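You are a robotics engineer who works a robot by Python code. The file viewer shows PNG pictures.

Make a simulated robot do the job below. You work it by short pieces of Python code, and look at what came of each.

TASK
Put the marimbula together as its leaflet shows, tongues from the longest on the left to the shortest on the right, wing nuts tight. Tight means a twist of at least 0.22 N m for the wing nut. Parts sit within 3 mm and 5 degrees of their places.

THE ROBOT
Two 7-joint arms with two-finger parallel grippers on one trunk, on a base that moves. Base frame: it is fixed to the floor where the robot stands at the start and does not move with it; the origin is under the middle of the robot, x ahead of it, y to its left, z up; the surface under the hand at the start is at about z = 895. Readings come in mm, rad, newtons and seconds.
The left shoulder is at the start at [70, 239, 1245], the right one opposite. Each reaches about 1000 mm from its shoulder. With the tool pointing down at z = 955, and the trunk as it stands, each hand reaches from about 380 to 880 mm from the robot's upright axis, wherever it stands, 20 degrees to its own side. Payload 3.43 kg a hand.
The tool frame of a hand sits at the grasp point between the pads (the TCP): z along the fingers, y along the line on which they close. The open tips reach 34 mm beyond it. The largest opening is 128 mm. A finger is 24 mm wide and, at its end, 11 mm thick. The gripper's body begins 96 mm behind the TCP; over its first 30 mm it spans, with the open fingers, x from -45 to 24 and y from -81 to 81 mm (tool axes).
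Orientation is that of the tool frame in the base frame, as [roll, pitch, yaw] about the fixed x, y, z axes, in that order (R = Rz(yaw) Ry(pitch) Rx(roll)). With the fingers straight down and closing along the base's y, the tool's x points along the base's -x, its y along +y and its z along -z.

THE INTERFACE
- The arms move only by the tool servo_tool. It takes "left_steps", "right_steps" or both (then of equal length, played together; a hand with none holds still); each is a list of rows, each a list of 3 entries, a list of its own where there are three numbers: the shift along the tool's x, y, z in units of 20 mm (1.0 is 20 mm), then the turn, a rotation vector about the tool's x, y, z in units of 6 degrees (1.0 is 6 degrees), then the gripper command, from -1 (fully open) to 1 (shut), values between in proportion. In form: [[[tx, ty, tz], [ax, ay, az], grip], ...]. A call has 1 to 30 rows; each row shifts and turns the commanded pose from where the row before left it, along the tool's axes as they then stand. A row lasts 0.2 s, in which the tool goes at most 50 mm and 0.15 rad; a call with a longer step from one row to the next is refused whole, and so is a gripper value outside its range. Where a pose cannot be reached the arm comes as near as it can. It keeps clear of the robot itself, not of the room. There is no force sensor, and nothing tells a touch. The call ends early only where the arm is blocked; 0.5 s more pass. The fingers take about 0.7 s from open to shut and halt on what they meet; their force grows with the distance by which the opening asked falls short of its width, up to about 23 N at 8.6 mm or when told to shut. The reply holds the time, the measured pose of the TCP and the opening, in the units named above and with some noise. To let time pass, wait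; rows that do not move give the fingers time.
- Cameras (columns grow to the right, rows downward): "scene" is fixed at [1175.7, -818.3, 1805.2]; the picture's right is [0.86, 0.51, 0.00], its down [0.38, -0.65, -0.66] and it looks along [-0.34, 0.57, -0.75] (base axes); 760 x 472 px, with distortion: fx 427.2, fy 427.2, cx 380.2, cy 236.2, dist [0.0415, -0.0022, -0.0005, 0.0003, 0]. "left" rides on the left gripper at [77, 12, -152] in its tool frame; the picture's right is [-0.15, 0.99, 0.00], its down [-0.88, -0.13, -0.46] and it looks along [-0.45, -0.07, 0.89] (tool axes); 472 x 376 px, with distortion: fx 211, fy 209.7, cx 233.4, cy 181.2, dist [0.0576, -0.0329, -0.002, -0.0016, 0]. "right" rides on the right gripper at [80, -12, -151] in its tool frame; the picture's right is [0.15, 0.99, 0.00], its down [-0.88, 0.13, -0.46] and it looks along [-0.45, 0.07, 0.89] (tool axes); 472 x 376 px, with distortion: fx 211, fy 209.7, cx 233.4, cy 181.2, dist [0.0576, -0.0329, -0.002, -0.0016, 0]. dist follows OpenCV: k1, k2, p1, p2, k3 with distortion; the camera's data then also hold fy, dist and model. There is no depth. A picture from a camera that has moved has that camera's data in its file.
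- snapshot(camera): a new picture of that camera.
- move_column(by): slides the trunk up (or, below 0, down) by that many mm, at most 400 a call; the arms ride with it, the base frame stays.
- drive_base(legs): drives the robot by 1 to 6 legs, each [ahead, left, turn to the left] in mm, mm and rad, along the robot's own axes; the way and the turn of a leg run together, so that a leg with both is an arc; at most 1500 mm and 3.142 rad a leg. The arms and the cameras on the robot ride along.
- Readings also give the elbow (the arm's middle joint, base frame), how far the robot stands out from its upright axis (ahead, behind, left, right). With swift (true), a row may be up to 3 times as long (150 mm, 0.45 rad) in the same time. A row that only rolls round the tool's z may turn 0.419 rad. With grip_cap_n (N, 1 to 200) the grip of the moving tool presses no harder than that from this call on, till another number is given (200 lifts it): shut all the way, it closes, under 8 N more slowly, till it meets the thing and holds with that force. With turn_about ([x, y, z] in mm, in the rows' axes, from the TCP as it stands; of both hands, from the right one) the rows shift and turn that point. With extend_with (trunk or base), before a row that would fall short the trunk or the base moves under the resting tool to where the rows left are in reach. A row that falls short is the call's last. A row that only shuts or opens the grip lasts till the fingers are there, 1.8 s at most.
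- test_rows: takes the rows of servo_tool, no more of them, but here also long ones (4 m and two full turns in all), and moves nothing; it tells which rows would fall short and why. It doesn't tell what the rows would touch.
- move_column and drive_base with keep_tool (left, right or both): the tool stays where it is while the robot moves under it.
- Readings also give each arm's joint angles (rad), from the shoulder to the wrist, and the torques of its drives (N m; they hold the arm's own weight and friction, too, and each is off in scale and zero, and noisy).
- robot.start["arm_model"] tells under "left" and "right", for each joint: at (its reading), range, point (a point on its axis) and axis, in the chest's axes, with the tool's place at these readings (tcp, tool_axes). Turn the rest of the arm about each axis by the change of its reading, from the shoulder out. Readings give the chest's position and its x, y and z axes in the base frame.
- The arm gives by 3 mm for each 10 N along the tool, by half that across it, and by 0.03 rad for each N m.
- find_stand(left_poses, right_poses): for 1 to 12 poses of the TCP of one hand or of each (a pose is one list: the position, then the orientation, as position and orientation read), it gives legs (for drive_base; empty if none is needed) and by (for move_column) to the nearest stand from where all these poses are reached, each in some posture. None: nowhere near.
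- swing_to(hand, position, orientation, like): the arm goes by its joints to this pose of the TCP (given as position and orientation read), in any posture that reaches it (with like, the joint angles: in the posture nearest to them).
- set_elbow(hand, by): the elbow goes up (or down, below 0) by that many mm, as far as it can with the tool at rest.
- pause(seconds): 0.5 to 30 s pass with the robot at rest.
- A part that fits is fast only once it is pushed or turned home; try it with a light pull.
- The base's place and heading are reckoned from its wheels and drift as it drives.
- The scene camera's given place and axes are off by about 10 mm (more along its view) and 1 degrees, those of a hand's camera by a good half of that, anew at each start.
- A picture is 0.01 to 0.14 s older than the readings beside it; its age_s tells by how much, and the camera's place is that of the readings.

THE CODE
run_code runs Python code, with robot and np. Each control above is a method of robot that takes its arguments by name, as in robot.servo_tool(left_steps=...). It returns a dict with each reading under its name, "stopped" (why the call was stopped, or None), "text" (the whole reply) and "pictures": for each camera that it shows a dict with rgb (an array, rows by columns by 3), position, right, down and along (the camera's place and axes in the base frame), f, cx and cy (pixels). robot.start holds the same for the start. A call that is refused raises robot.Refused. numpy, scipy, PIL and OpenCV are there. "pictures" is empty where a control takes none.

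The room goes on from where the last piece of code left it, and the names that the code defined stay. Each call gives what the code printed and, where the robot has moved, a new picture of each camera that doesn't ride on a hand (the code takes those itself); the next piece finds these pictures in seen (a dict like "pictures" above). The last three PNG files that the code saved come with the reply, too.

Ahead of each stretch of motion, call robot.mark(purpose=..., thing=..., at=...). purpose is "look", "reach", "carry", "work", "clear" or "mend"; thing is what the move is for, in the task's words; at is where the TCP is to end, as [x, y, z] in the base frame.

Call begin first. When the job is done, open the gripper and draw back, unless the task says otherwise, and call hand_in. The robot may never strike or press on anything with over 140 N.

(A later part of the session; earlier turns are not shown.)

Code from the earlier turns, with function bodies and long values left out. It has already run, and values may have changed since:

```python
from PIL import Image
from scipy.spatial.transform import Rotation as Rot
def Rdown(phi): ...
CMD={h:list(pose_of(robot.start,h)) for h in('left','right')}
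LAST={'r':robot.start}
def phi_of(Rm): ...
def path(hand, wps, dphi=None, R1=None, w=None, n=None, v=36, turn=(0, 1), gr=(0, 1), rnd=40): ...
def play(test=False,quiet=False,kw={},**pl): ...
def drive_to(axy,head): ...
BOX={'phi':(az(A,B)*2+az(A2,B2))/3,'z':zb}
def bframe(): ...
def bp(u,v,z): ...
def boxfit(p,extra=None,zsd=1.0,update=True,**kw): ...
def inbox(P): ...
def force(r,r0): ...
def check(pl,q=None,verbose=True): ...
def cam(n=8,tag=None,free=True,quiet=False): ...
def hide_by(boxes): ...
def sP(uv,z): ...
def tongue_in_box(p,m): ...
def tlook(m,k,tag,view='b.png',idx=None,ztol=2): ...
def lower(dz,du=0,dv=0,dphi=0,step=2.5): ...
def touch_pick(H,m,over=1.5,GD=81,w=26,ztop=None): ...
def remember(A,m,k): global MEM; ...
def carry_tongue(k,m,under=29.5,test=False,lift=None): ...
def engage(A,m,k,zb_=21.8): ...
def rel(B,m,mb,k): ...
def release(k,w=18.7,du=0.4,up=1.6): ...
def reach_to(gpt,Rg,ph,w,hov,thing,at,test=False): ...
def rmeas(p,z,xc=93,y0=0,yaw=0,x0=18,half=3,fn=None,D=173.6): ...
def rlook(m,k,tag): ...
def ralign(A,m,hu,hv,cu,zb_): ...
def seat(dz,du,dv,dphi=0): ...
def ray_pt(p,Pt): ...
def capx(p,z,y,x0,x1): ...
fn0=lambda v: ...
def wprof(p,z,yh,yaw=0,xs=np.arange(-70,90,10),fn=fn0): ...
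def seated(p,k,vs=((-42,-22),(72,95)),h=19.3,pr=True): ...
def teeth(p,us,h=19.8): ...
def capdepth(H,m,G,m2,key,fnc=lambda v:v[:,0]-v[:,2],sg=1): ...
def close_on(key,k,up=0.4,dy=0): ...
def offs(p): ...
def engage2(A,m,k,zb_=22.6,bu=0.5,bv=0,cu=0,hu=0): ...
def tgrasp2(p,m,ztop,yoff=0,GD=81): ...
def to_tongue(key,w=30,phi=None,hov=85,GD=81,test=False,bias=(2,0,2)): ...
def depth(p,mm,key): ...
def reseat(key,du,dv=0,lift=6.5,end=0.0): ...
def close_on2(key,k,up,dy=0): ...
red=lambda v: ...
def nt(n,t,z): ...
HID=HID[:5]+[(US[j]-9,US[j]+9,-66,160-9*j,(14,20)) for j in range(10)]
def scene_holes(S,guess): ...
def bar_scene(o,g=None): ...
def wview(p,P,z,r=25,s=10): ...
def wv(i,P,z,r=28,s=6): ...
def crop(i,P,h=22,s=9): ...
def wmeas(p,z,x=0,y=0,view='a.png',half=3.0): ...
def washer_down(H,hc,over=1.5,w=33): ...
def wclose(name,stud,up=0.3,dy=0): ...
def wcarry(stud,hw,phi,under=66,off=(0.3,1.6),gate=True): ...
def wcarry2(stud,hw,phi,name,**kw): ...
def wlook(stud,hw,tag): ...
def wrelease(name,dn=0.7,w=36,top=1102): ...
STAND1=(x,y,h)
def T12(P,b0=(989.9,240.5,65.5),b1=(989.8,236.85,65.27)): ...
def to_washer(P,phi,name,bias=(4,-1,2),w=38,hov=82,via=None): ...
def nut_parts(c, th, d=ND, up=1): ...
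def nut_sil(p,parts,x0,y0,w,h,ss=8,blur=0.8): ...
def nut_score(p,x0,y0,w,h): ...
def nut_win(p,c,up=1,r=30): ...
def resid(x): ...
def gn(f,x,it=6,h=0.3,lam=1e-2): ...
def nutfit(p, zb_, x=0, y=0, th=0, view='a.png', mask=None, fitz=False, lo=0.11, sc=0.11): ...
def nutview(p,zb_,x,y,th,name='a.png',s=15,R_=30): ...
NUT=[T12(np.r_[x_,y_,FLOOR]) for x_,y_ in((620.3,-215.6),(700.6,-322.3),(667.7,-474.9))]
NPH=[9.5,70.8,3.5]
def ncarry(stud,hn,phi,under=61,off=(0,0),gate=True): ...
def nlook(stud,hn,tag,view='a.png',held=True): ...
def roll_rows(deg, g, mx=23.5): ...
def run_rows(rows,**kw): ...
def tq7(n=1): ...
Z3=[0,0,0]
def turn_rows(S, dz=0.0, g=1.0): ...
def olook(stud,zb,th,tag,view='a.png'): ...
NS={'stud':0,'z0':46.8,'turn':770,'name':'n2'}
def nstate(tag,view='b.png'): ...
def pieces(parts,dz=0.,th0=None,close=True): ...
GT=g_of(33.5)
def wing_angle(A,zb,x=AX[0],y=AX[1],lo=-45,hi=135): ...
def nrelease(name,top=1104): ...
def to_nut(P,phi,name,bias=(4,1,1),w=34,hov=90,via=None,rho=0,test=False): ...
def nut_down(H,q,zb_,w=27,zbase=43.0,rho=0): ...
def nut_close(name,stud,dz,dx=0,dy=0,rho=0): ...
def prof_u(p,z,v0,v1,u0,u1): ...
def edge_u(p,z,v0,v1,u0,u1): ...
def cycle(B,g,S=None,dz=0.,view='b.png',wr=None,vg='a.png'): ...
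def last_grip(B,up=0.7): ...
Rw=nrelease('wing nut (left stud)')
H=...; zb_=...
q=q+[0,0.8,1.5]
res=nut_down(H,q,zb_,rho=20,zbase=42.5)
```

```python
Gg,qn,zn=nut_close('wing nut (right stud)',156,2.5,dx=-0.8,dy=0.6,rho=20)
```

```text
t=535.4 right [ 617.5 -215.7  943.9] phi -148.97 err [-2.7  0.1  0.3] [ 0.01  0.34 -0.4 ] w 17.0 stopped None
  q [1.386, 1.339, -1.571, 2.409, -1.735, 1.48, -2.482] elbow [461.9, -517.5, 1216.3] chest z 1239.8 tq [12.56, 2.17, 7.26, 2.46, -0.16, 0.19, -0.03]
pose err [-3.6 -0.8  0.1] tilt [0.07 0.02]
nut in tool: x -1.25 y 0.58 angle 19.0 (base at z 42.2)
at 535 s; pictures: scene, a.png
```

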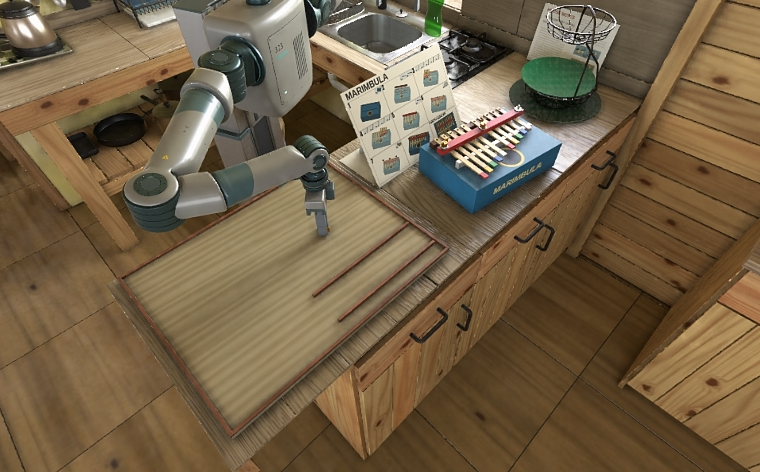

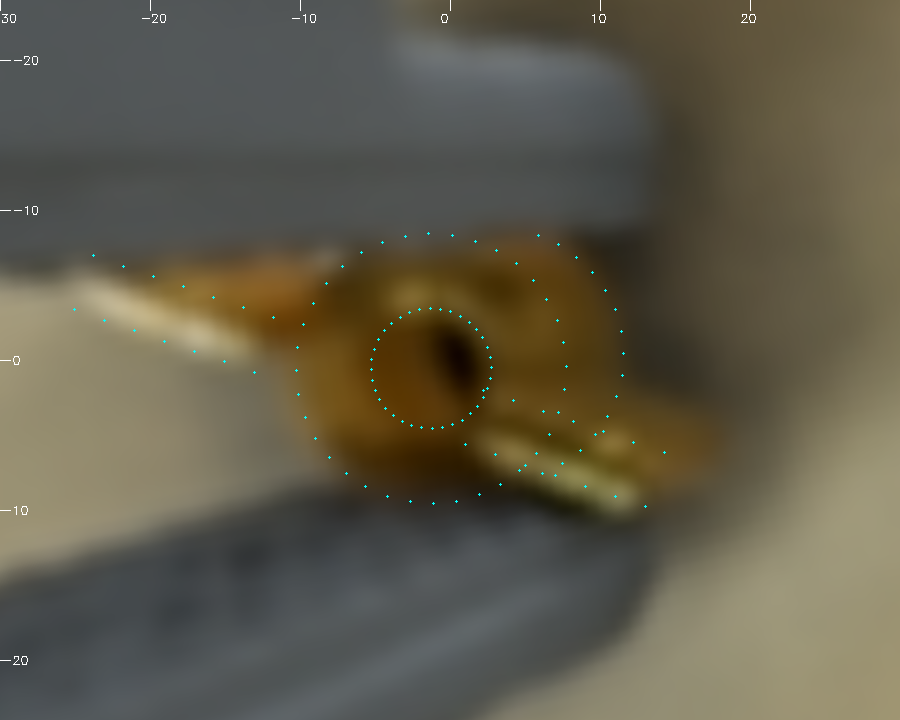

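```python
hn=np.array([-1.5,0.25,42.3])
print(STAND1, LAST['r']['robot x, y, heading'])
D=np.r_[np.array(STAND1[:2])-LAST['r']['robot x, y, heading'][:2],0]
p0,R0_=CMD['right']; ph=221; Rs=Rdown(ph)
pos=bp(156,0,1114)-D; print(inbox(pos).round(1))
pl=path('right',[np.r_[p0[:2],1030],bp(-330,30,1112),pos],dphi=(ph-phi_of(R0_)+180)%360-180,turn=(0.3,0.95),rnd=55)
n=len(pl[0]); fix=Rot.from_matrix(Rs@pl[0][-1][1].T).as_rotvec()
pl=([(P,Rot.from_rotvec(fix*np.clip((i-3)/(n-8),0,1)).as_matrix()@R_) for i,(P,R_) in enumerate(pl[0])],pl[1])
tr,mg=check(pl); print(tr[:,6].round(2)); print([inbox(P).round(0)[[0,2]].tolist() for P,_ in pl[0]])
```

```text
(229.6, 254.2, 0.124) [188.0, 101.8, 0.12]
[  0.1  25.8 130.2]
rows 21 end q [ 1.71 -0.16 -1.49  0.67 -1.53  1.72 -2.9 ] margin J4 0.10 max step 0.18 elbow z 1218.0 1300.0
[-2.49 -2.5  -2.48 -2.45 -2.41 -2.38 -2.36 -2.37 -2.38 -2.4  -2.41 -2.43 -2.45 -2.48 -2.52 -2.57 -2.62 -2.69 -2.78 -2.86 -2.9 ]
[[-566.0, -29.0], [-566.0, -6.0], [-560.0, 28.0], [-537.0, 53.0], [-506.0, 67.0], [-474.0, 78.0], [-442.0, 89.0], [-411.0, 100.0], [-379.0, 111.0], [-346.0, 120.0], [-312.0, 126.0], [-277.0, 128.0], [-243.0, 129.0], [-208.0, 129.0], [-173.0, 129.0], [-139.0, 129.0], [-104.0, 130.0], [-69.0, 130.0], [-35.0, 130.0], [-11.0, 130.0], [0.0, 130.0]]
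at 535 s; pictures: none, as the robot has not moved
```

```python
ph=212; Rs=Rdown(ph)
pl=path('right',[np.r_[p0[:2],1030],bp(-330,30,1112),pos],dphi=(ph-phi_of(R0_)+180)%360-180,turn=(0.3,0.95),rnd=55)
n=len(pl[0]); fix=Rot.from_matrix(Rs@pl[0][-1][1].T).as_rotvec()
pl=([(P,Rot.from_rotvec(fix*np.clip((i-3)/(n-8),0,1)).as_matrix()@R_) for i,(P,R_) in enumerate(pl[0])],pl[1])
tr,mg=check(pl)
if mg>0.08:
    r=play(right=pl)
    A=cam(12,tag='nut0 over box'); Image.fromarray(A['rgb']).resize((944,752),Image.LANCZOS).save('b.png')
```

```text
rows 21 end q [ 1.71 -0.16 -1.5   0.67 -1.52  1.71 -2.74] margin J4 0.10 max step 0.18 elbow z 1218.0 1300.0
t=540.9 right [ 905.1  273.6 1113.3] phi -148.63 err [ 0.9 -2.6 -0.7] [ 0.06 -0.03 -0.63] w 17.0 stopped None
  q [1.7, -0.126, -1.47, 0.733, -1.55, 1.719, -2.702] elbow [690.1, 10.7, 1299.6] chest z 1241.8 tq [32.51, 0.99, 6.51, 1.5, 0.0, 0.27, 0.0]
pose err [ 0.3 -3.4 -0.3] tilt [ 0.02 -0.  ]
at 541 s; pictures: scene, b.png
```

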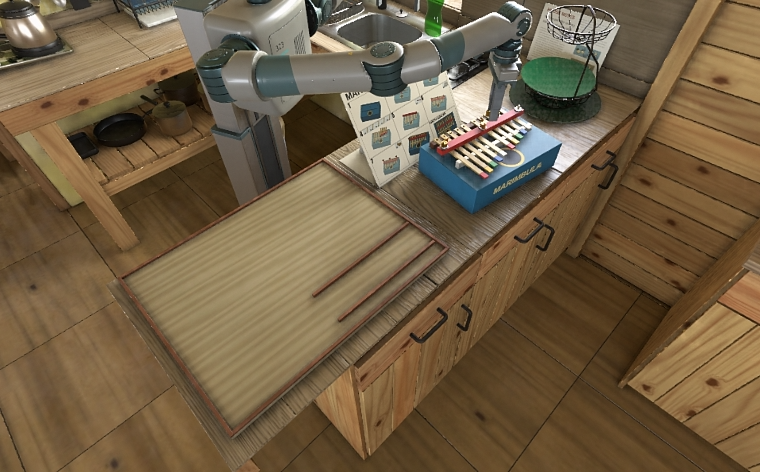

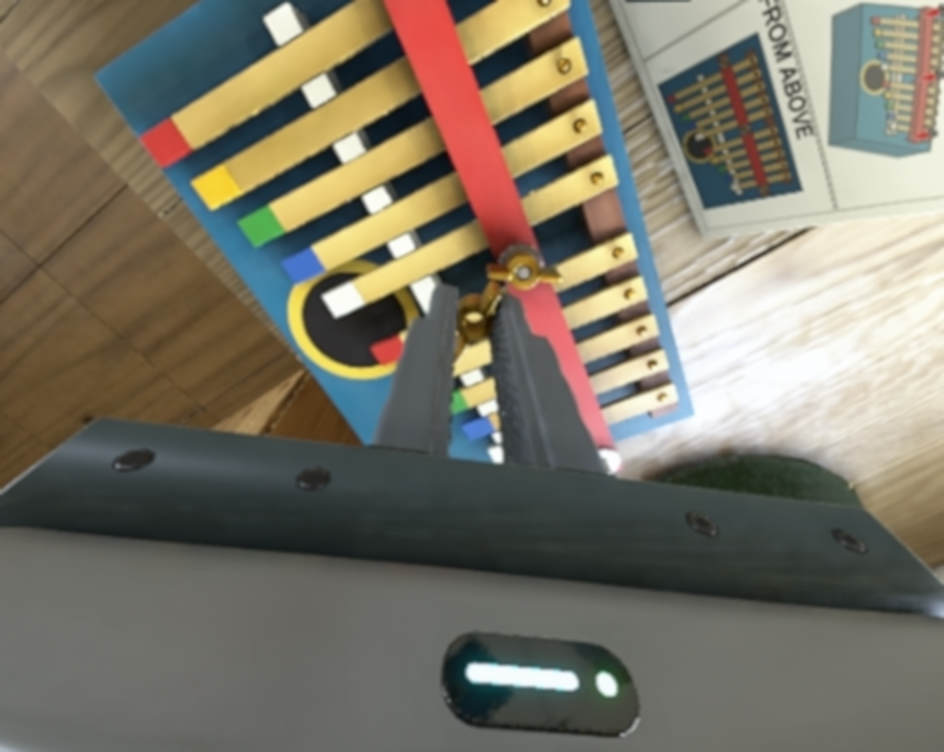

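```python
robot.mark(purpose='carry',thing='wing nut (right stud)',at=[float(x) for x in bp(156,0,1072)])
r=drive_to(STAND1[:2],np.degrees(0.121))
BOX.update(ring=np.array([990.0,239.0,983.7]),z=983.7,phi=65.4)
A=cam(16,tag='nut0 after drive'); tv=[[[x,y,z] for x in(-24,22) for y in(-12,12) for z in(18,43)]]
boxfit(A,tv,zsd=2,hide=hide_by(HID))
A,X=nlook(156,hn,'nut0 high'); Image.fromarray(A['rgb']).resize((944,752),Image.LANCZOS).save('b.png')
```

```text
base [228.3, 255.7, 0.114] None
t=543.1 right [ 946.6  425.2 1114.2] phi -148.63 err [ 1.5 -2.4  0.2] [-0.09  0.08 -0.42] w 17.0 stopped None
  q [1.702, -0.129, -1.47, 0.724, -1.548, 1.723, -2.705] elbow [729.6, 164.4, 1300.9] chest z 1243.2 tq [31.16, -0.77, 6.58, 1.09, -0.01, 0.26, -0.05]
pose err [ 1.3 -3.3 -0.1] tilt [-0.07  0.05]
box [990.35 235.72 984.04  65.06] {'back': (20, -0.01, 0.09), 'front': (38, 0.06, 0.14), 'right': (17, -0.01, 0.53), 'ri': (34, -0.0, 0.09), 'ro': (27, -0.03, 0.08)}
pose err [ 1.3 -3.3 -0.1] tilt [-0.07  0.05]
box [990.34 235.73 984.05  65.06] {'back': (20, -0.03, 0.09), 'front': (38, 0.06, 0.14), 'right': (17, -0.04, 0.55), 'ri': (34, 0.0, 0.09), 'ro': (28, -0.03, 0.08)}
nut du,dv,base [-2.2   1.2  87.56] w 17.0 tq7 -0.05
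at 543 s; pictures: scene, a.png, b.png
```

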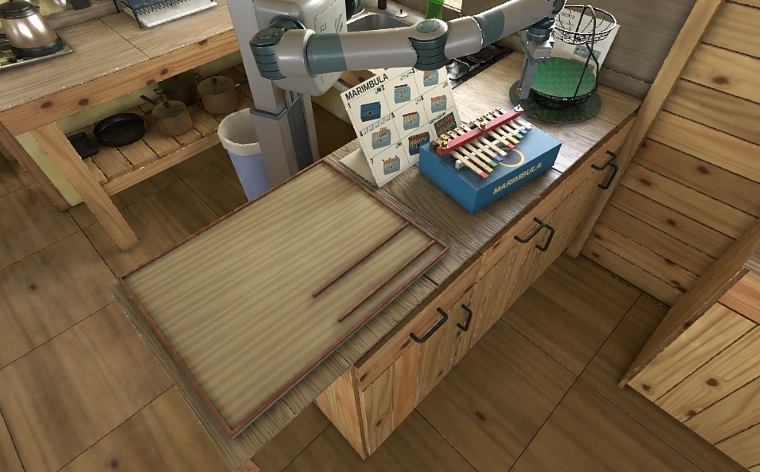

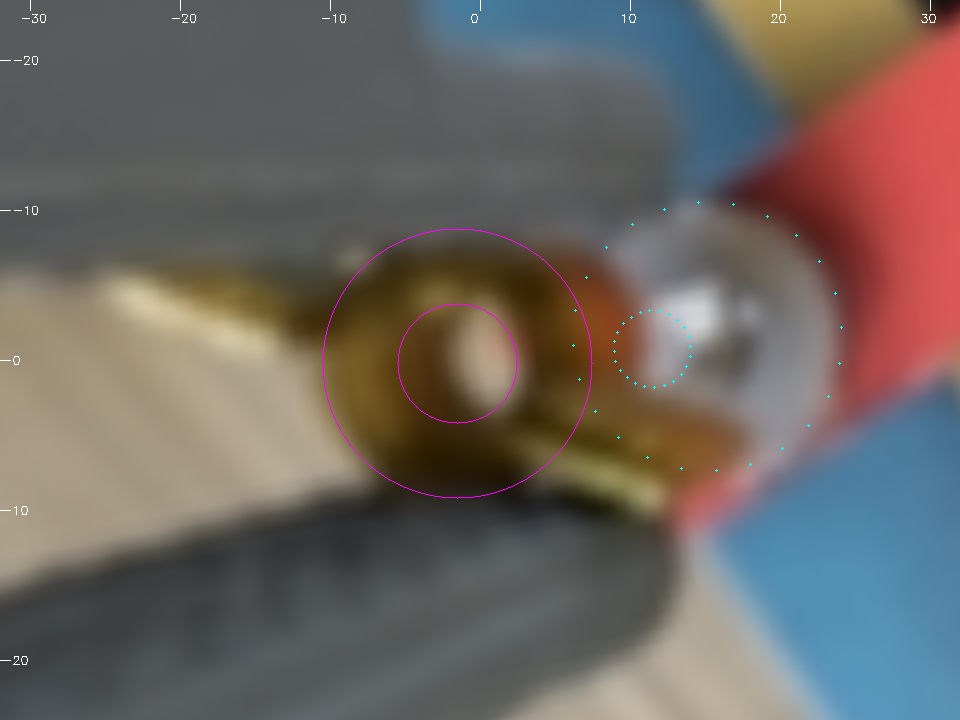

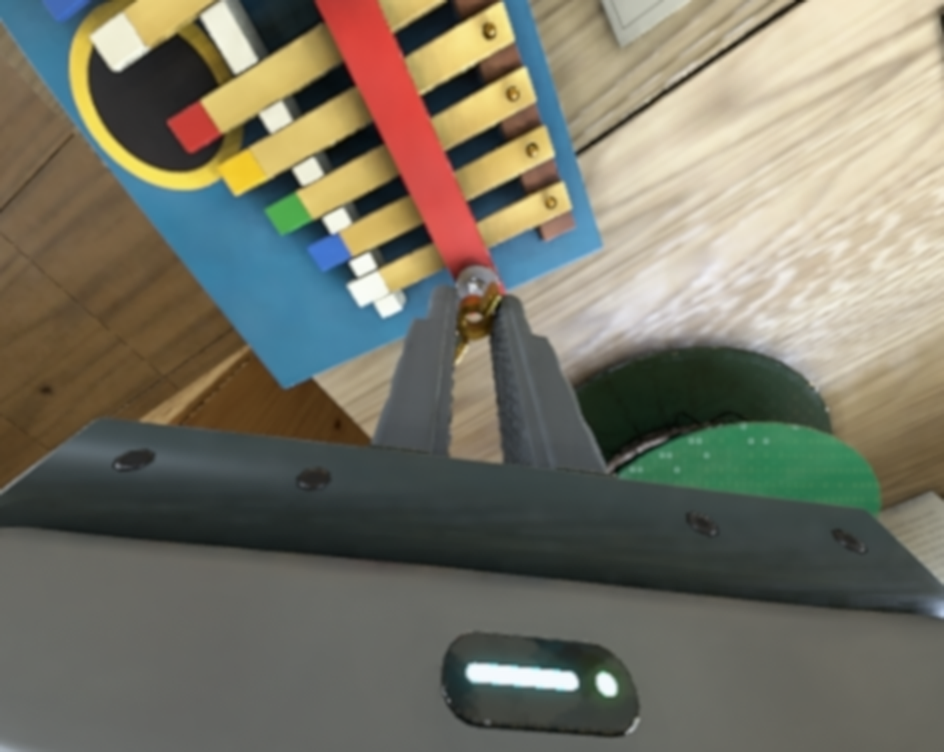

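```python
eu,ev=bframe(); p0,R0_=CMD['right']
pl=path('right',[p0+2.0*eu-1.0*ev-[0,0,14],p0+2.0*eu-1.0*ev-[0,0,30.5]],v=11,rnd=6); tr,mg=check(pl)
r=play(right=pl); r_free=r
A,X=nlook(156,hn,'nut0 at tip')
```

```text
rows 4 end q [ 1.66 -0.13 -1.48  0.74 -1.56  1.69 -2.7 ] margin J2 0.27 max step 0.01 elbow z 1280.0 1295.0
t=544.3 right [ 945.9  427.4 1082.2] phi -148.63 err [ 0.9 -2.5 -1.3] [-0.25  0.12 -0.42] w 17.0 stopped None
  q [1.66, -0.12, -1.485, 0.756, -1.566, 1.686, -2.688] elbow [736.0, 162.0, 1282.3] chest z 1241.9 tq [31.63, -0.36, 6.15, 1.48, -0.14, 0.17, 0.0]
pose err [ 0.3 -3.3 -1.2] tilt [-0.23  0.16]
box [989.57 234.81 983.42  65.09] {'back': (19, -0.0, 0.03), 'front': (31, 0.05, 0.13), 'right': (16, -0.05, 0.2), 'ri': (34, 0.06, 0.14), 'ro': (26, -0.03, 0.06)}
nut du,dv,base [ 0.49 -0.32 56.62] w 17.0 tq7 0.0
at 544 s; pictures: scene, a.png
```

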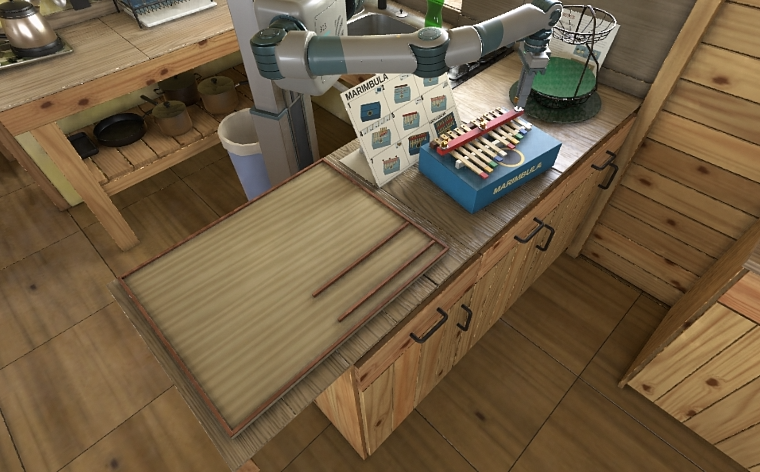

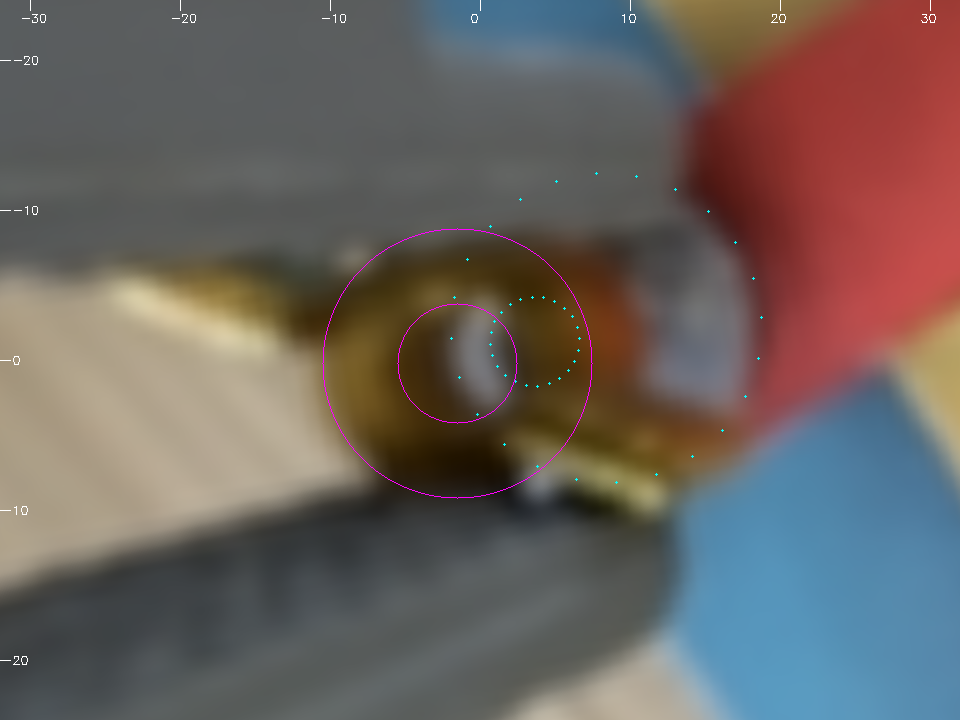

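```python
r=lower(6.0,du=-0.3,dv=0.2,step=2.0)
A,X=nlook(156,hn,'nut0 on tip')
```

```text
t=545.2 right [ 946.   425.5 1077.1] phi -148.63 err [ 0.9 -4.  -0.4] [-0.25  0.12 -0.42] w 17.0 stopped None
  q [1.653, -0.117, -1.489, 0.759, -1.567, 1.679, -2.686] elbow [734.0, 159.7, 1279.5] chest z 1242.0 tq [31.55, -0.79, 5.94, 1.62, -0.22, 0.04, 0.05]
F [-0.3 -0.6  0.3]
pose err [ 0.4 -4.  -0.3] tilt [-0.23  0.14]
box [989.36 234.12 983.92  65.06] {'back': (18, 0.04, 0.08), 'front': (30, 0.02, 0.14), 'right': (17, 0.04, 0.23), 'ri': (33, 0.04, 0.1), 'ro': (22, -0.05, 0.09)}
nut du,dv,base [ 0.21  0.16 50.95] w 17.0 tq7 0.05
at 545 s; pictures: scene, a.png
```

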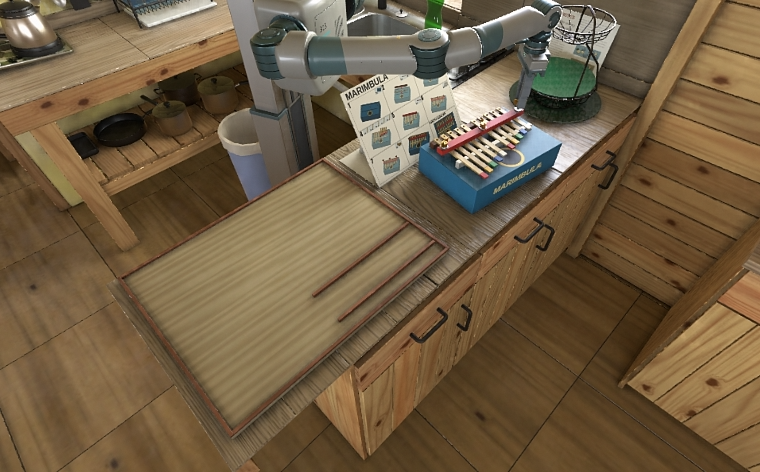

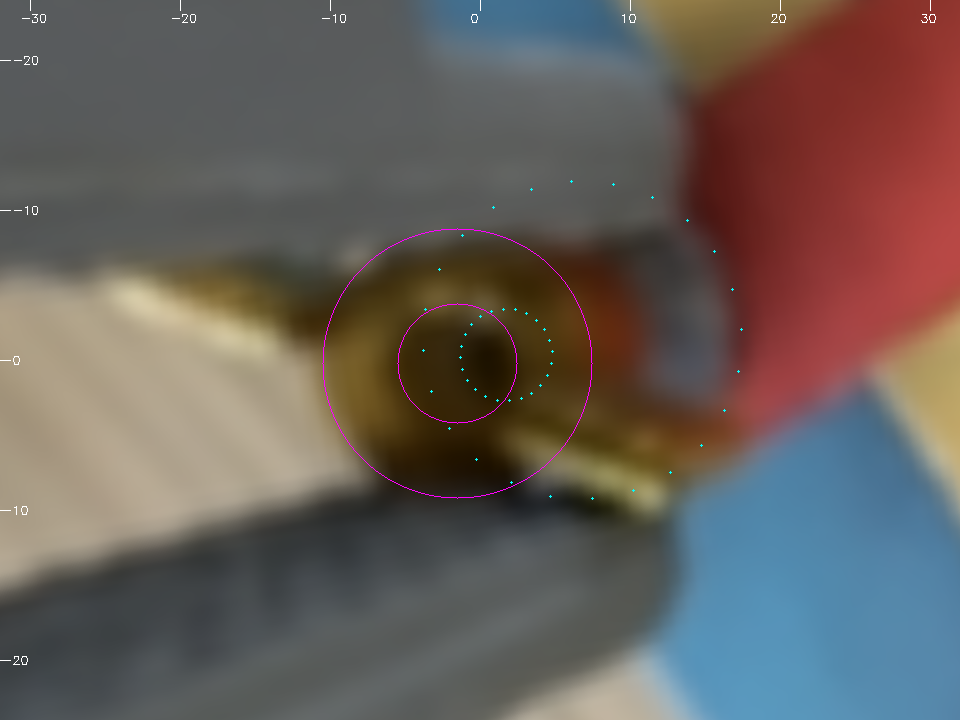

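```python
r=lower(7.2,step=2.0); print('F total',force(r,r_free))
A,X=nlook(156,hn,'nut0 on thread'); print(LAST['r']["right joints allow a turn about the tool's z of"])
```

```text
t=546.3 right [ 946.2  427.1 1072.3] phi -148.63 err [ 1.1 -2.4  2. ] [-0.15  0.18 -0.42] w 17.0 stopped None
  q [1.646, -0.119, -1.492, 0.757, -1.571, 1.672, -2.69] elbow [734.6, 157.7, 1275.4] chest z 1241.9 tq [28.07, 0.12, 5.15, 1.18, -0.46, 0.27, 0.1]
F [-0.3  1.2  5. ]
F total [-0.6  0.6  5.3]
pose err [ 1.1 -2.9  1.6] tilt [-0.13  0.19]
box [990.06 234.7  983.54  65.05] {'back': (18, 0.03, 0.06), 'front': (29, 0.06, 0.16), 'right': (17, -0.01, 0.25), 'ri': (34, 0.06, 0.13), 'ro': (19, -0.05, 0.06)}
nut du,dv,base [ 0.69 -0.15 46.05] w 17.0 tq7 0.1
[5.585, -0.175]
at 546 s; pictures: scene, a.png
```

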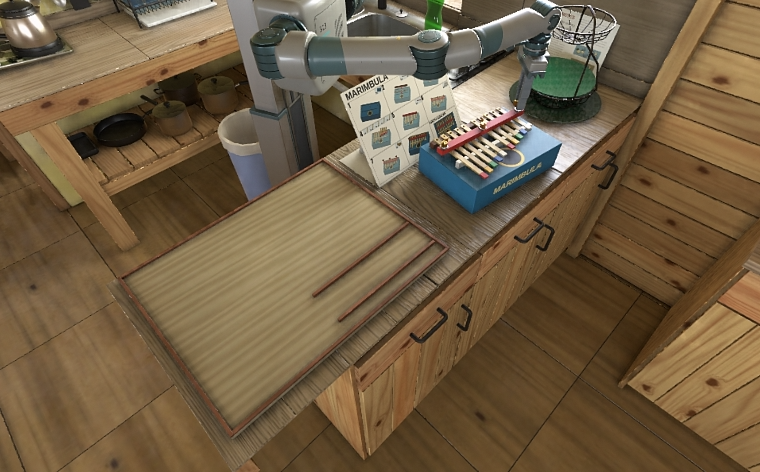

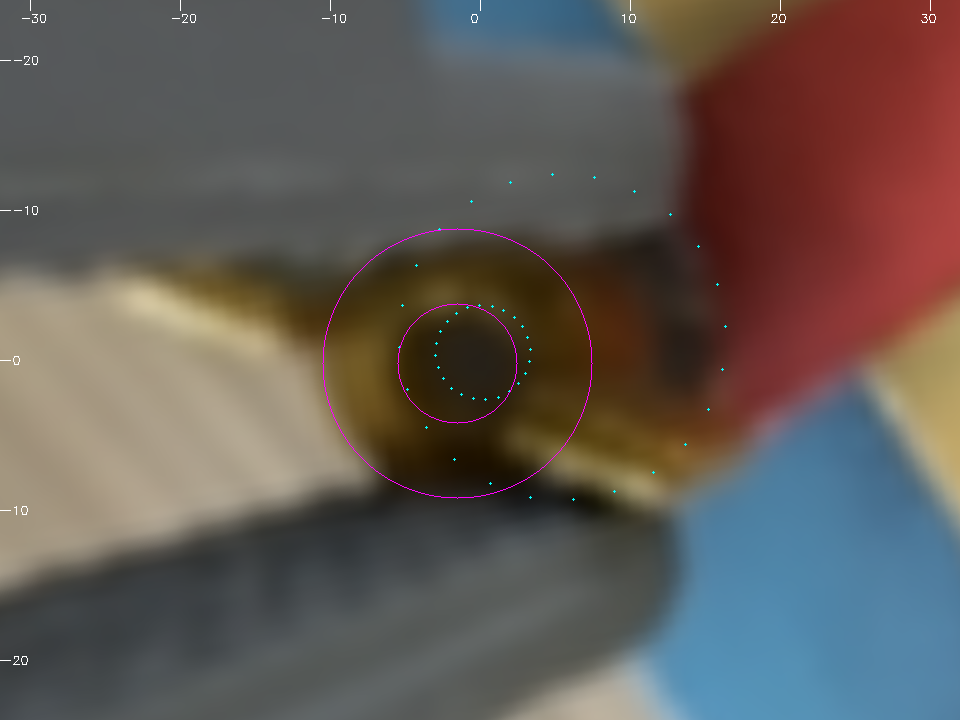

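```python
NS.update(stud=156,z0=46.3,turn=0,name='n0')
robot.mark(purpose='work',thing='wing nut (right stud)',at=[float(x) for x in CMD['right'][0]-[0,0,3]])
r=run_rows(turn_rows(318,0.5)); NS['turn']+=318
th,tq,w=nstate('n0 318')
```

```text
t=549.8 right [ 945.4  427.  1070.9] phi -106.63 err [ 0.3 -2.5  1.1] [-0.03 -0.09 -0.42] w 17.0 stopped None
  q [1.642, -0.115, -1.485, 0.766, -1.578, 1.672, 2.864] elbow [734.7, 159.9, 1277.0] chest z 1241.1 tq [29.41, -0.29, 5.2, 1.25, -0.24, 0.28, 0.04]
  turn 318 est base 45.2 tips 47.6 wing 20.8 w 17.0 tq7 0.04 F [-0.1  0.3  3.4]
at 550 s; pictures: scene, b.png
```

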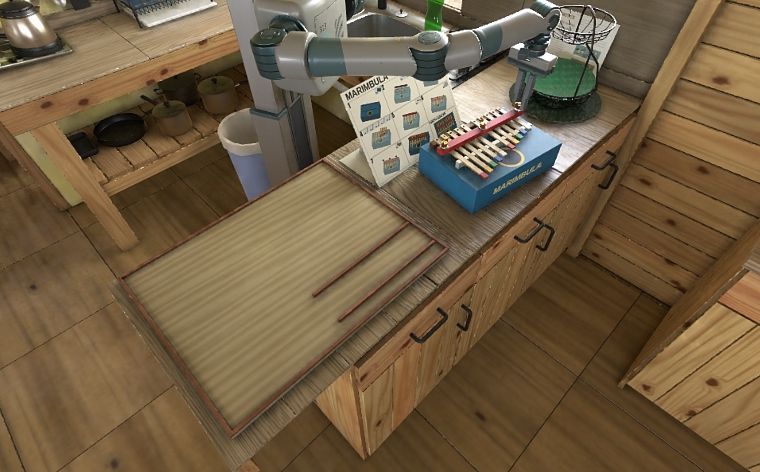

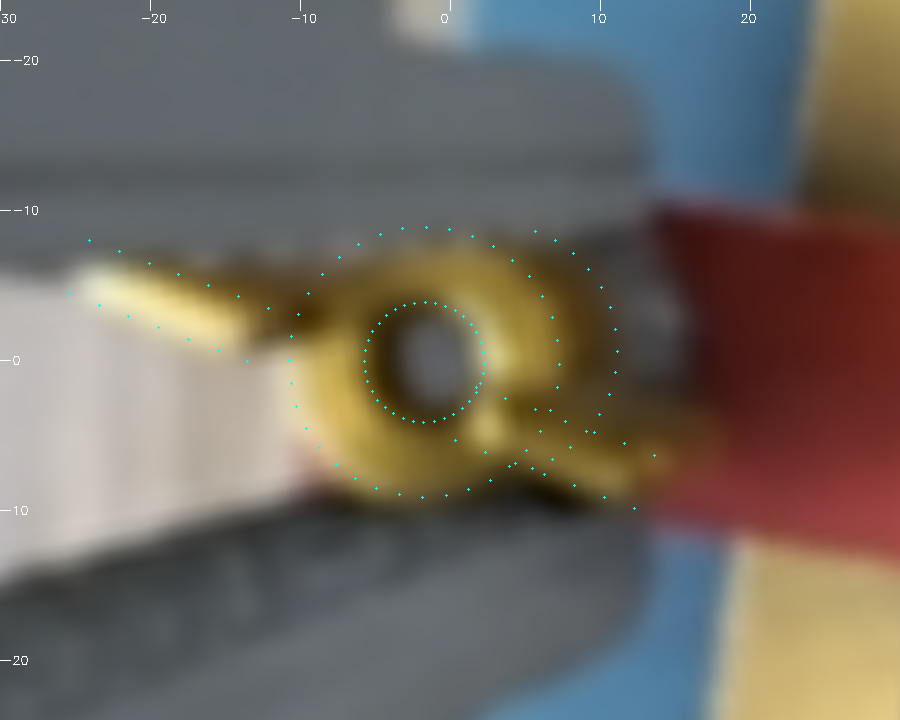

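```python
res=cycle(319,1.,dz=1.2,vg=None)
```

```text
t=554.2 right [ 946.6  427.6 1069. ] phi -147.54 err [ 1.5 -1.9 -0.8] [ 0.05  0.3  -0.33] w 17.0 stopped None
  q [1.648, -0.115, -1.506, 0.761, -1.555, 1.665, -2.707] elbow [735.2, 159.4, 1274.6] chest z 1241.1 tq [31.83, 1.75, 5.34, 0.08, -0.65, 0.39, -0.01]
  turn 318 est base 45.2 tips 46.0 wing -20.7 w 17.0 tq7 -0.01 F [-2.1  2.5  0.3]
t=557.7 right [ 946.9  426.7 1067.4] phi -106.63 err [ 1.8 -2.8 -1.2] [-0.1  -0.13 -0.42] w 17.0 stopped None
  q [1.642, -0.112, -1.503, 0.775, -1.569, 1.66, 2.871] elbow [736.7, 156.7, 1274.3] chest z 1243.3 tq [32.22, -1.31, 7.17, 1.38, -0.15, 0.06, 0.07]
  turn 637 est base 44.1 tips 44.4 wing -21.1 w 17.0 tq7 0.07 F [-0.4 -1.6 -1. ]
at 558 s; pictures: scene, b.png
```

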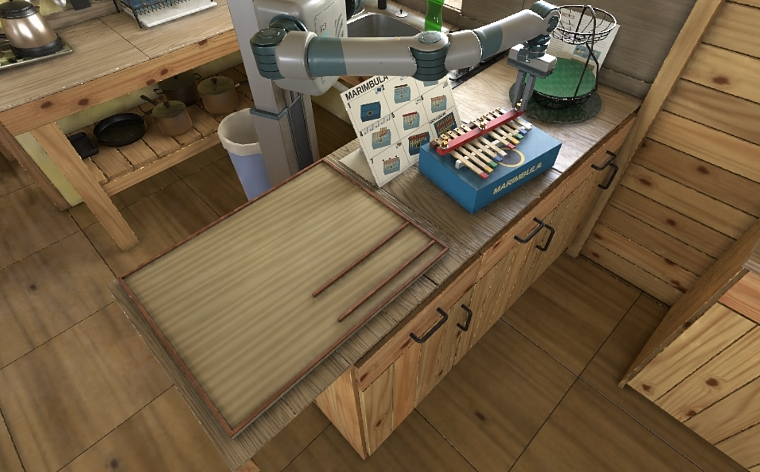

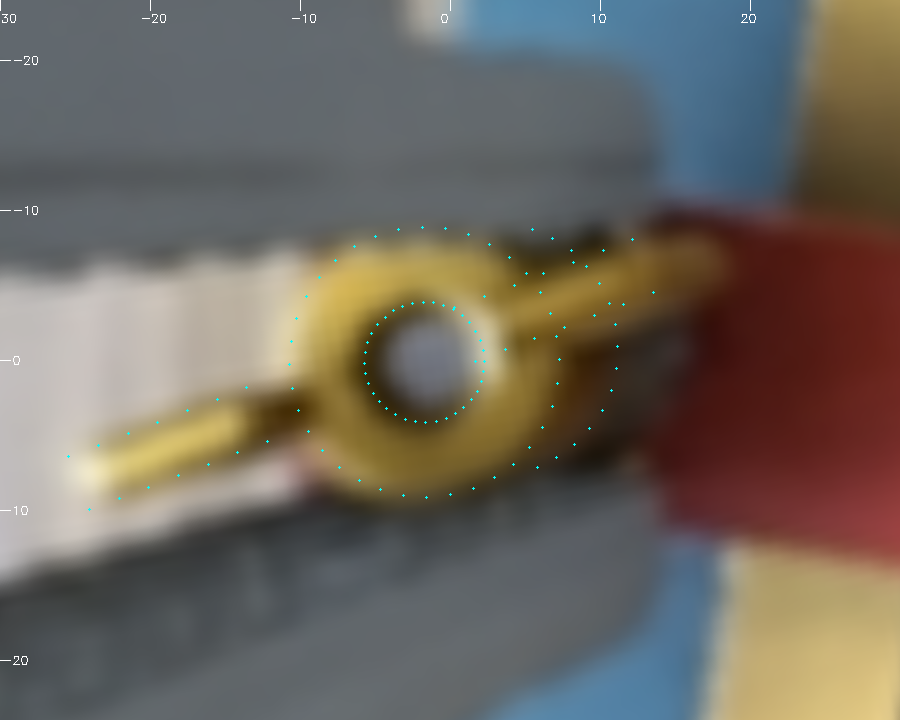

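```python
res=cycle(308,GT,dz=0.6,vg=None)
```

```text
t=562.4 right [ 947.1  427.2 1067. ] phi -158.59 err [ 2.  -2.3 -1.6] [-0.48  0.18 -0.39] w 36.9 stopped None
  q [1.646, -0.12, -1.515, 0.757, -1.555, 1.662, -2.515] elbow [736.3, 162.7, 1275.8] chest z 1243.3 tq [31.52, -1.32, 6.54, 1.33, 0.06, 0.03, -0.01]
  turn 637 est base 44.1 tips 44.5 wing 109.1 w 36.9 tq7 -0.01 F [-0.3 -1.4  0.2]
t=566.5 right [ 945.7  427.3 1066.5] phi -106.74 err [ 0.6 -2.2 -1.5] [-0.12 -0.   -0.54] w 36.6 stopped None
  q [1.655, -0.113, -1.525, 0.773, -1.541, 1.653, 2.871] elbow [734.6, 158.6, 1277.0] chest z 1238.5 tq [32.88, -0.23, 7.32, 1.65, 0.02, -0.01, -0.08]
  turn 945 est base 43.0 tips 42.9 wing 107.8 w 36.6 tq7 -0.08 F [-0.  -0.4 -2.2]
at 567 s; pictures: scene, b.png
```

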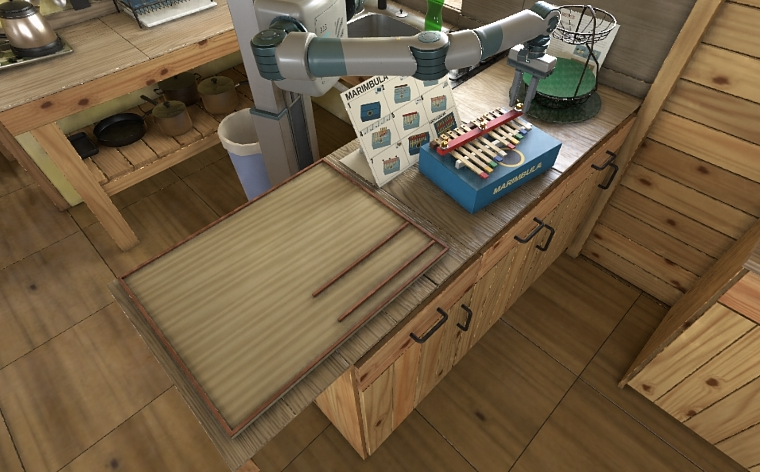

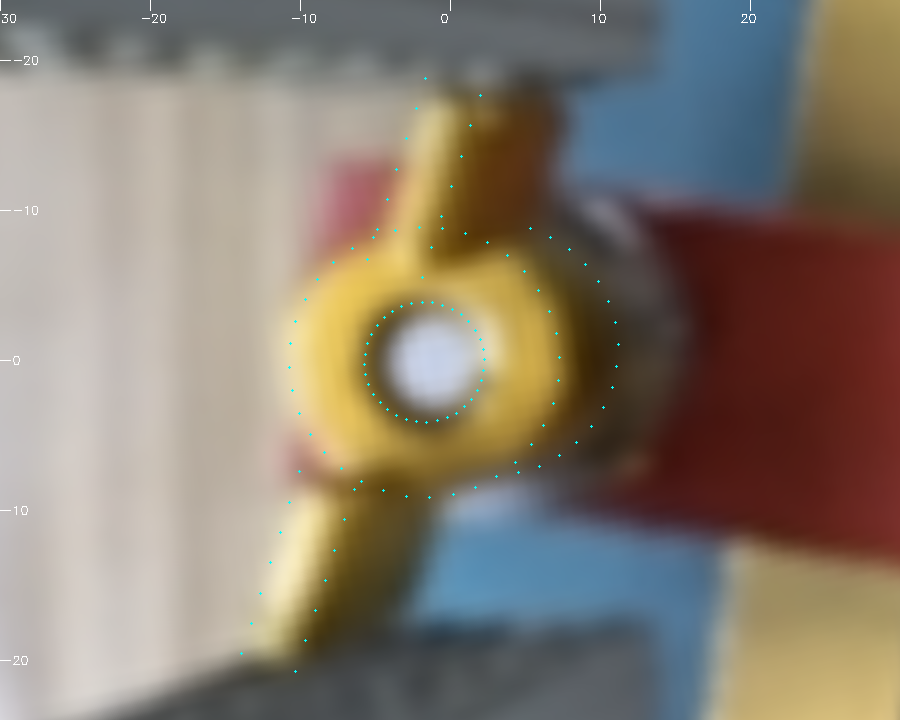

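```python
th,tq,w=last_grip(273,up=0.8)
if 16<w<18:
    r=run_rows(turn_rows(273)); NS['turn']+=273
    th,tq,w=nstate('n0 %d'%NS['turn'])
```

```text
t=570.7 right [ 946.8  426.9 1069.9] phi 166.33 err [ 1.7 -2.6  1.1] [ 0.01  0.18 -0.47] w 17.3 stopped None
  q [1.655, -0.113, -1.517, 0.766, -1.546, 1.658, -1.899] elbow [734.6, 158.6, 1277.0] chest z 1238.5 tq [33.84, -0.81, 6.53, 1.75, -0.06, 0.13, -0.07]
  turn 945 est base 43.0 tips 46.1 wing 21.5 w 17.3 tq7 -0.07 F [ 0.4 -0.4 -3.2]
t=573.9 right [ 947.2  426.6 1067.9] phi -106.63 err [ 2.1 -2.9 -0.9] [-0.22  0.28 -0.43] w 17.3 stopped None
  q [1.641, -0.119, -1.497, 0.759, -1.569, 1.669, 2.861] elbow [732.7, 160.3, 1275.9] chest z 1243.1 tq [34.27, 0.61, 6.86, 0.56, -0.64, 0.2, 0.05]
  turn 1218 est base 42.1 tips 45.0 wing 21.3 w 17.3 tq7 0.05 F [-1.9  0.7 -3.6]
at 574 s; pictures: scene, a.png, b.png
```

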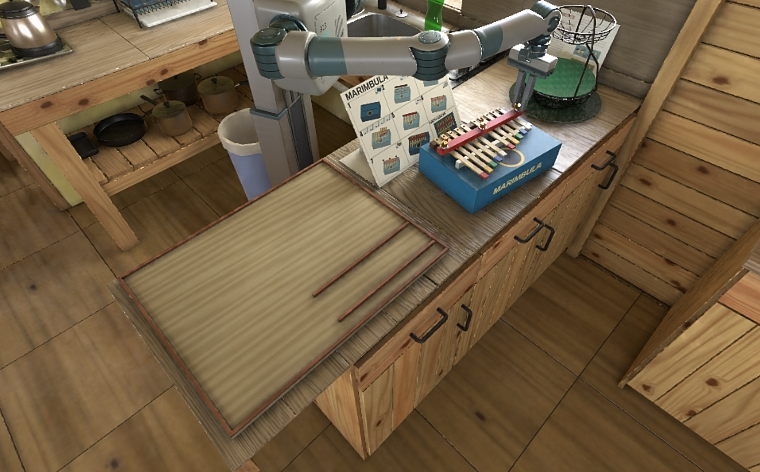

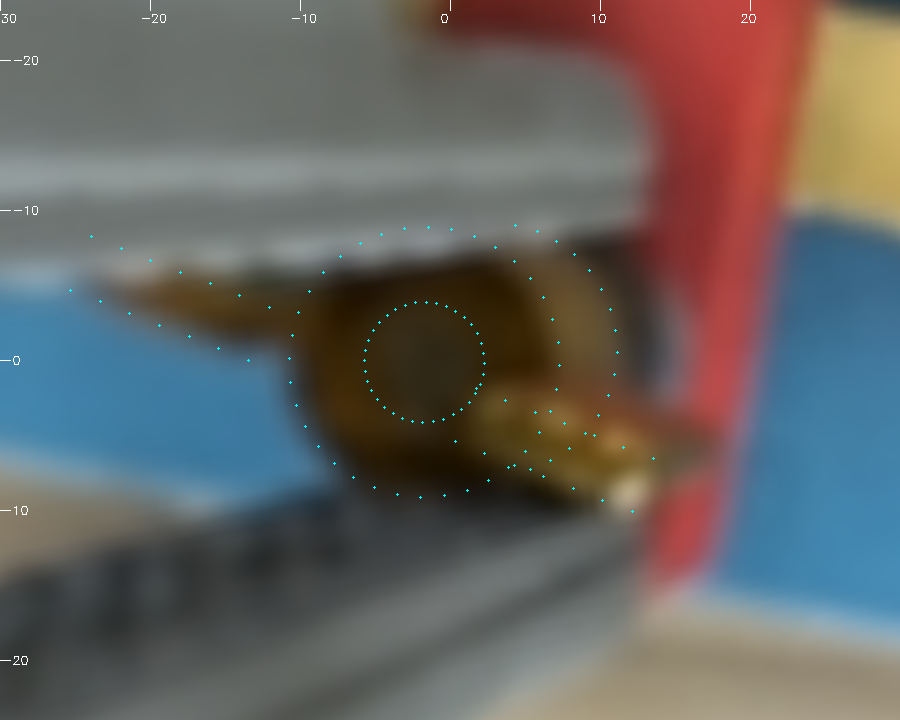

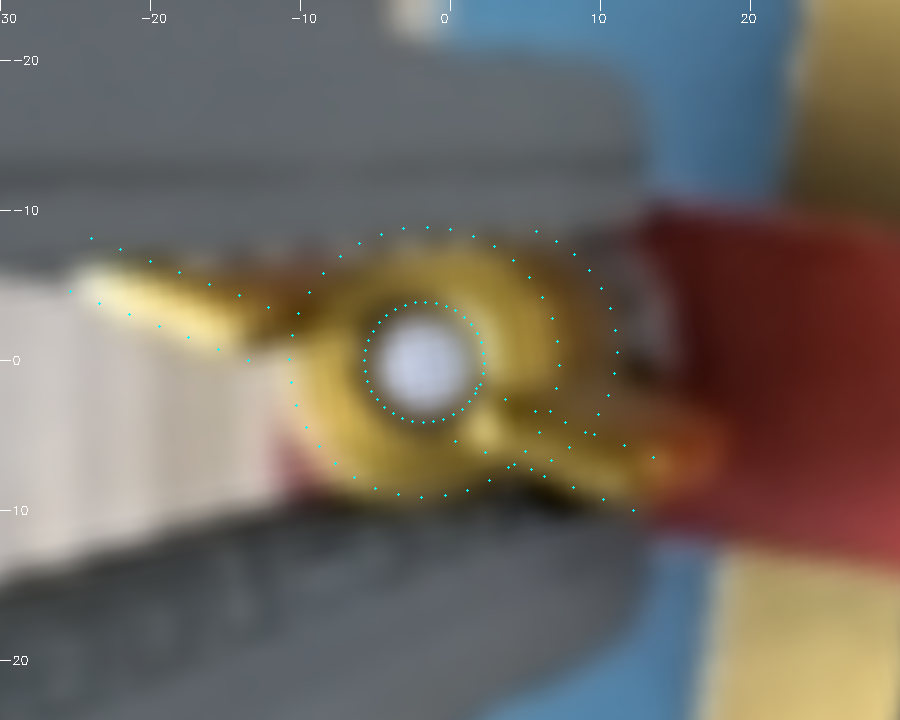

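```python
th,tq,w=last_grip(319,up=-1.0)
left=319
if 16<w<18:
    for S in (140,60,60,59):
        r=run_rows(turn_rows(S)); NS['turn']+=S; left-=S
        th,tq,w=nstate('n0 %d'%NS['turn'])
        if tq>0.16 or r['stopped']: break
```

```text
t=578.9 right [ 947.1  426.7 1068.4] phi -147.59 err [ 2.  -2.8  0.6] [-0.28  0.16 -0.39] w 17.3 stopped None
  q [1.648, -0.119, -1.513, 0.759, -1.555, 1.662, -2.705] elbow [734.5, 161.0, 1279.6] chest z 1243.1 tq [30.53, -0.29, 5.92, 0.71, -0.1, 0.12, -0.1]
  turn 1218 est base 42.1 tips 44.8 wing -19.9 w 17.3 tq7 -0.10 F [-1.2 -0.2  1.9]
t=581.1 right [ 946.6  426.4 1067.8] phi 72.31 err [ 1.5 -3.1  0. ] [ 0.04  0.32 -0.49] w 17.0 stopped None
  q [1.637, -0.113, -1.491, 0.766, -1.574, 1.667, -0.262] elbow [735.0, 158.5, 1271.2] chest z 1244.0 tq [31.79, 0.67, 5.66, 1.17, -0.39, 0.17, 0.11]
  turn 1358 est base 41.6 tips 45.0 wing -23.6 w 17.0 tq7 0.11 F [-0.8  1.2  0.1]
t=582.4 right [ 946.4  426.6 1067.7] phi 13.18 err [ 1.3 -2.9 -0.1] [0.22 0.23 0.38] w 17.2 stopped None
  q [1.637, -0.11, -1.494, 0.773, -1.571, 1.663, 0.777] elbow [738.6, 157.0, 1272.9] chest z 1244.0 tq [32.07, 0.48, 5.27, 1.11, -0.59, 0.77, 0.41]
  turn 1418 est base 41.4 tips 43.8 wing -29.5 w 17.2 tq7 0.41 F [ 0.6  2.  -0.5]
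at 582 s; pictures: scene, a.png, b.png
```

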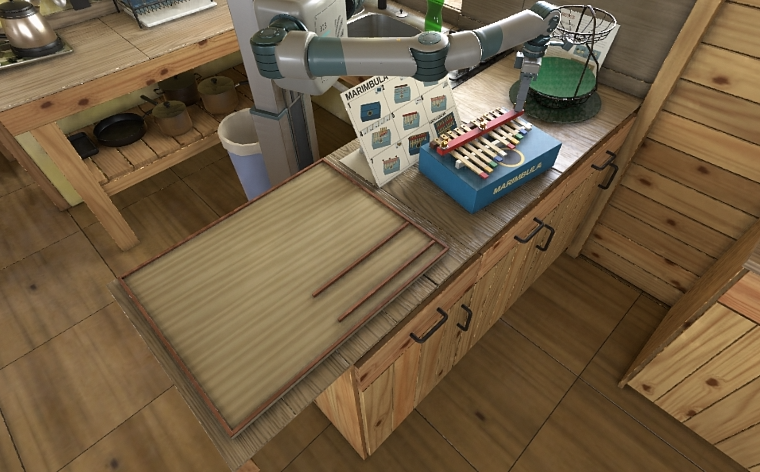

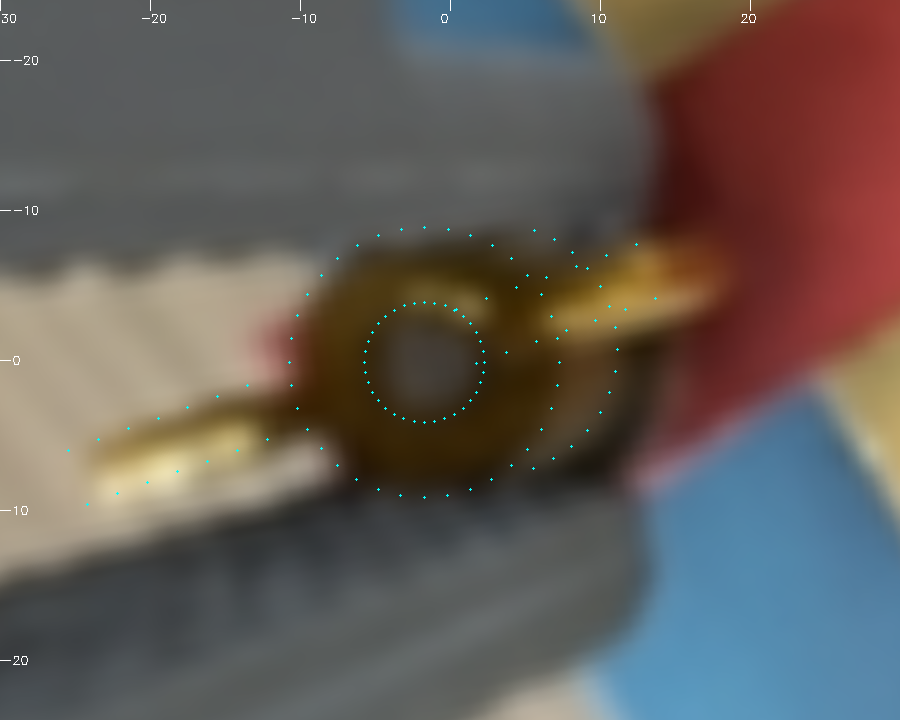

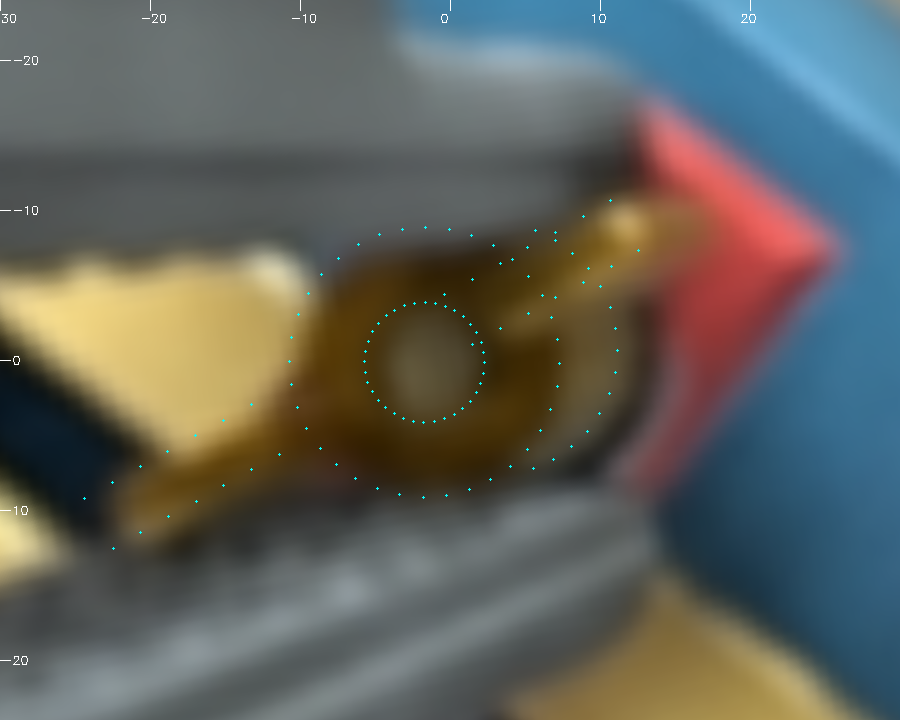

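```python
r=run_rows([[Z3,[0,0,6.5/6],1.]]*2); NS['turn']+=13
th,tq,w=nstate('n0 %d'%NS['turn'])
```

```text
t=583.2 right [ 946.4  426.7 1067.6] phi 0.46 err [ 1.3 -2.8 -0.2] [0.15 0.29 0.66] w 17.4 stopped None
  q [1.637, -0.112, -1.496, 0.766, -1.569, 1.663, 0.993] elbow [737.2, 157.7, 1277.8] chest z 1244.0 tq [32.53, 2.53, 5.28, 0.49, -1.32, 0.0, 0.83]
  turn 1431 est base 41.3 tips 44.5 wing -29.6 w 17.4 tq7 0.83 F [-3.5  2.6 -0.3]
at 583 s; pictures: scene, b.png
```

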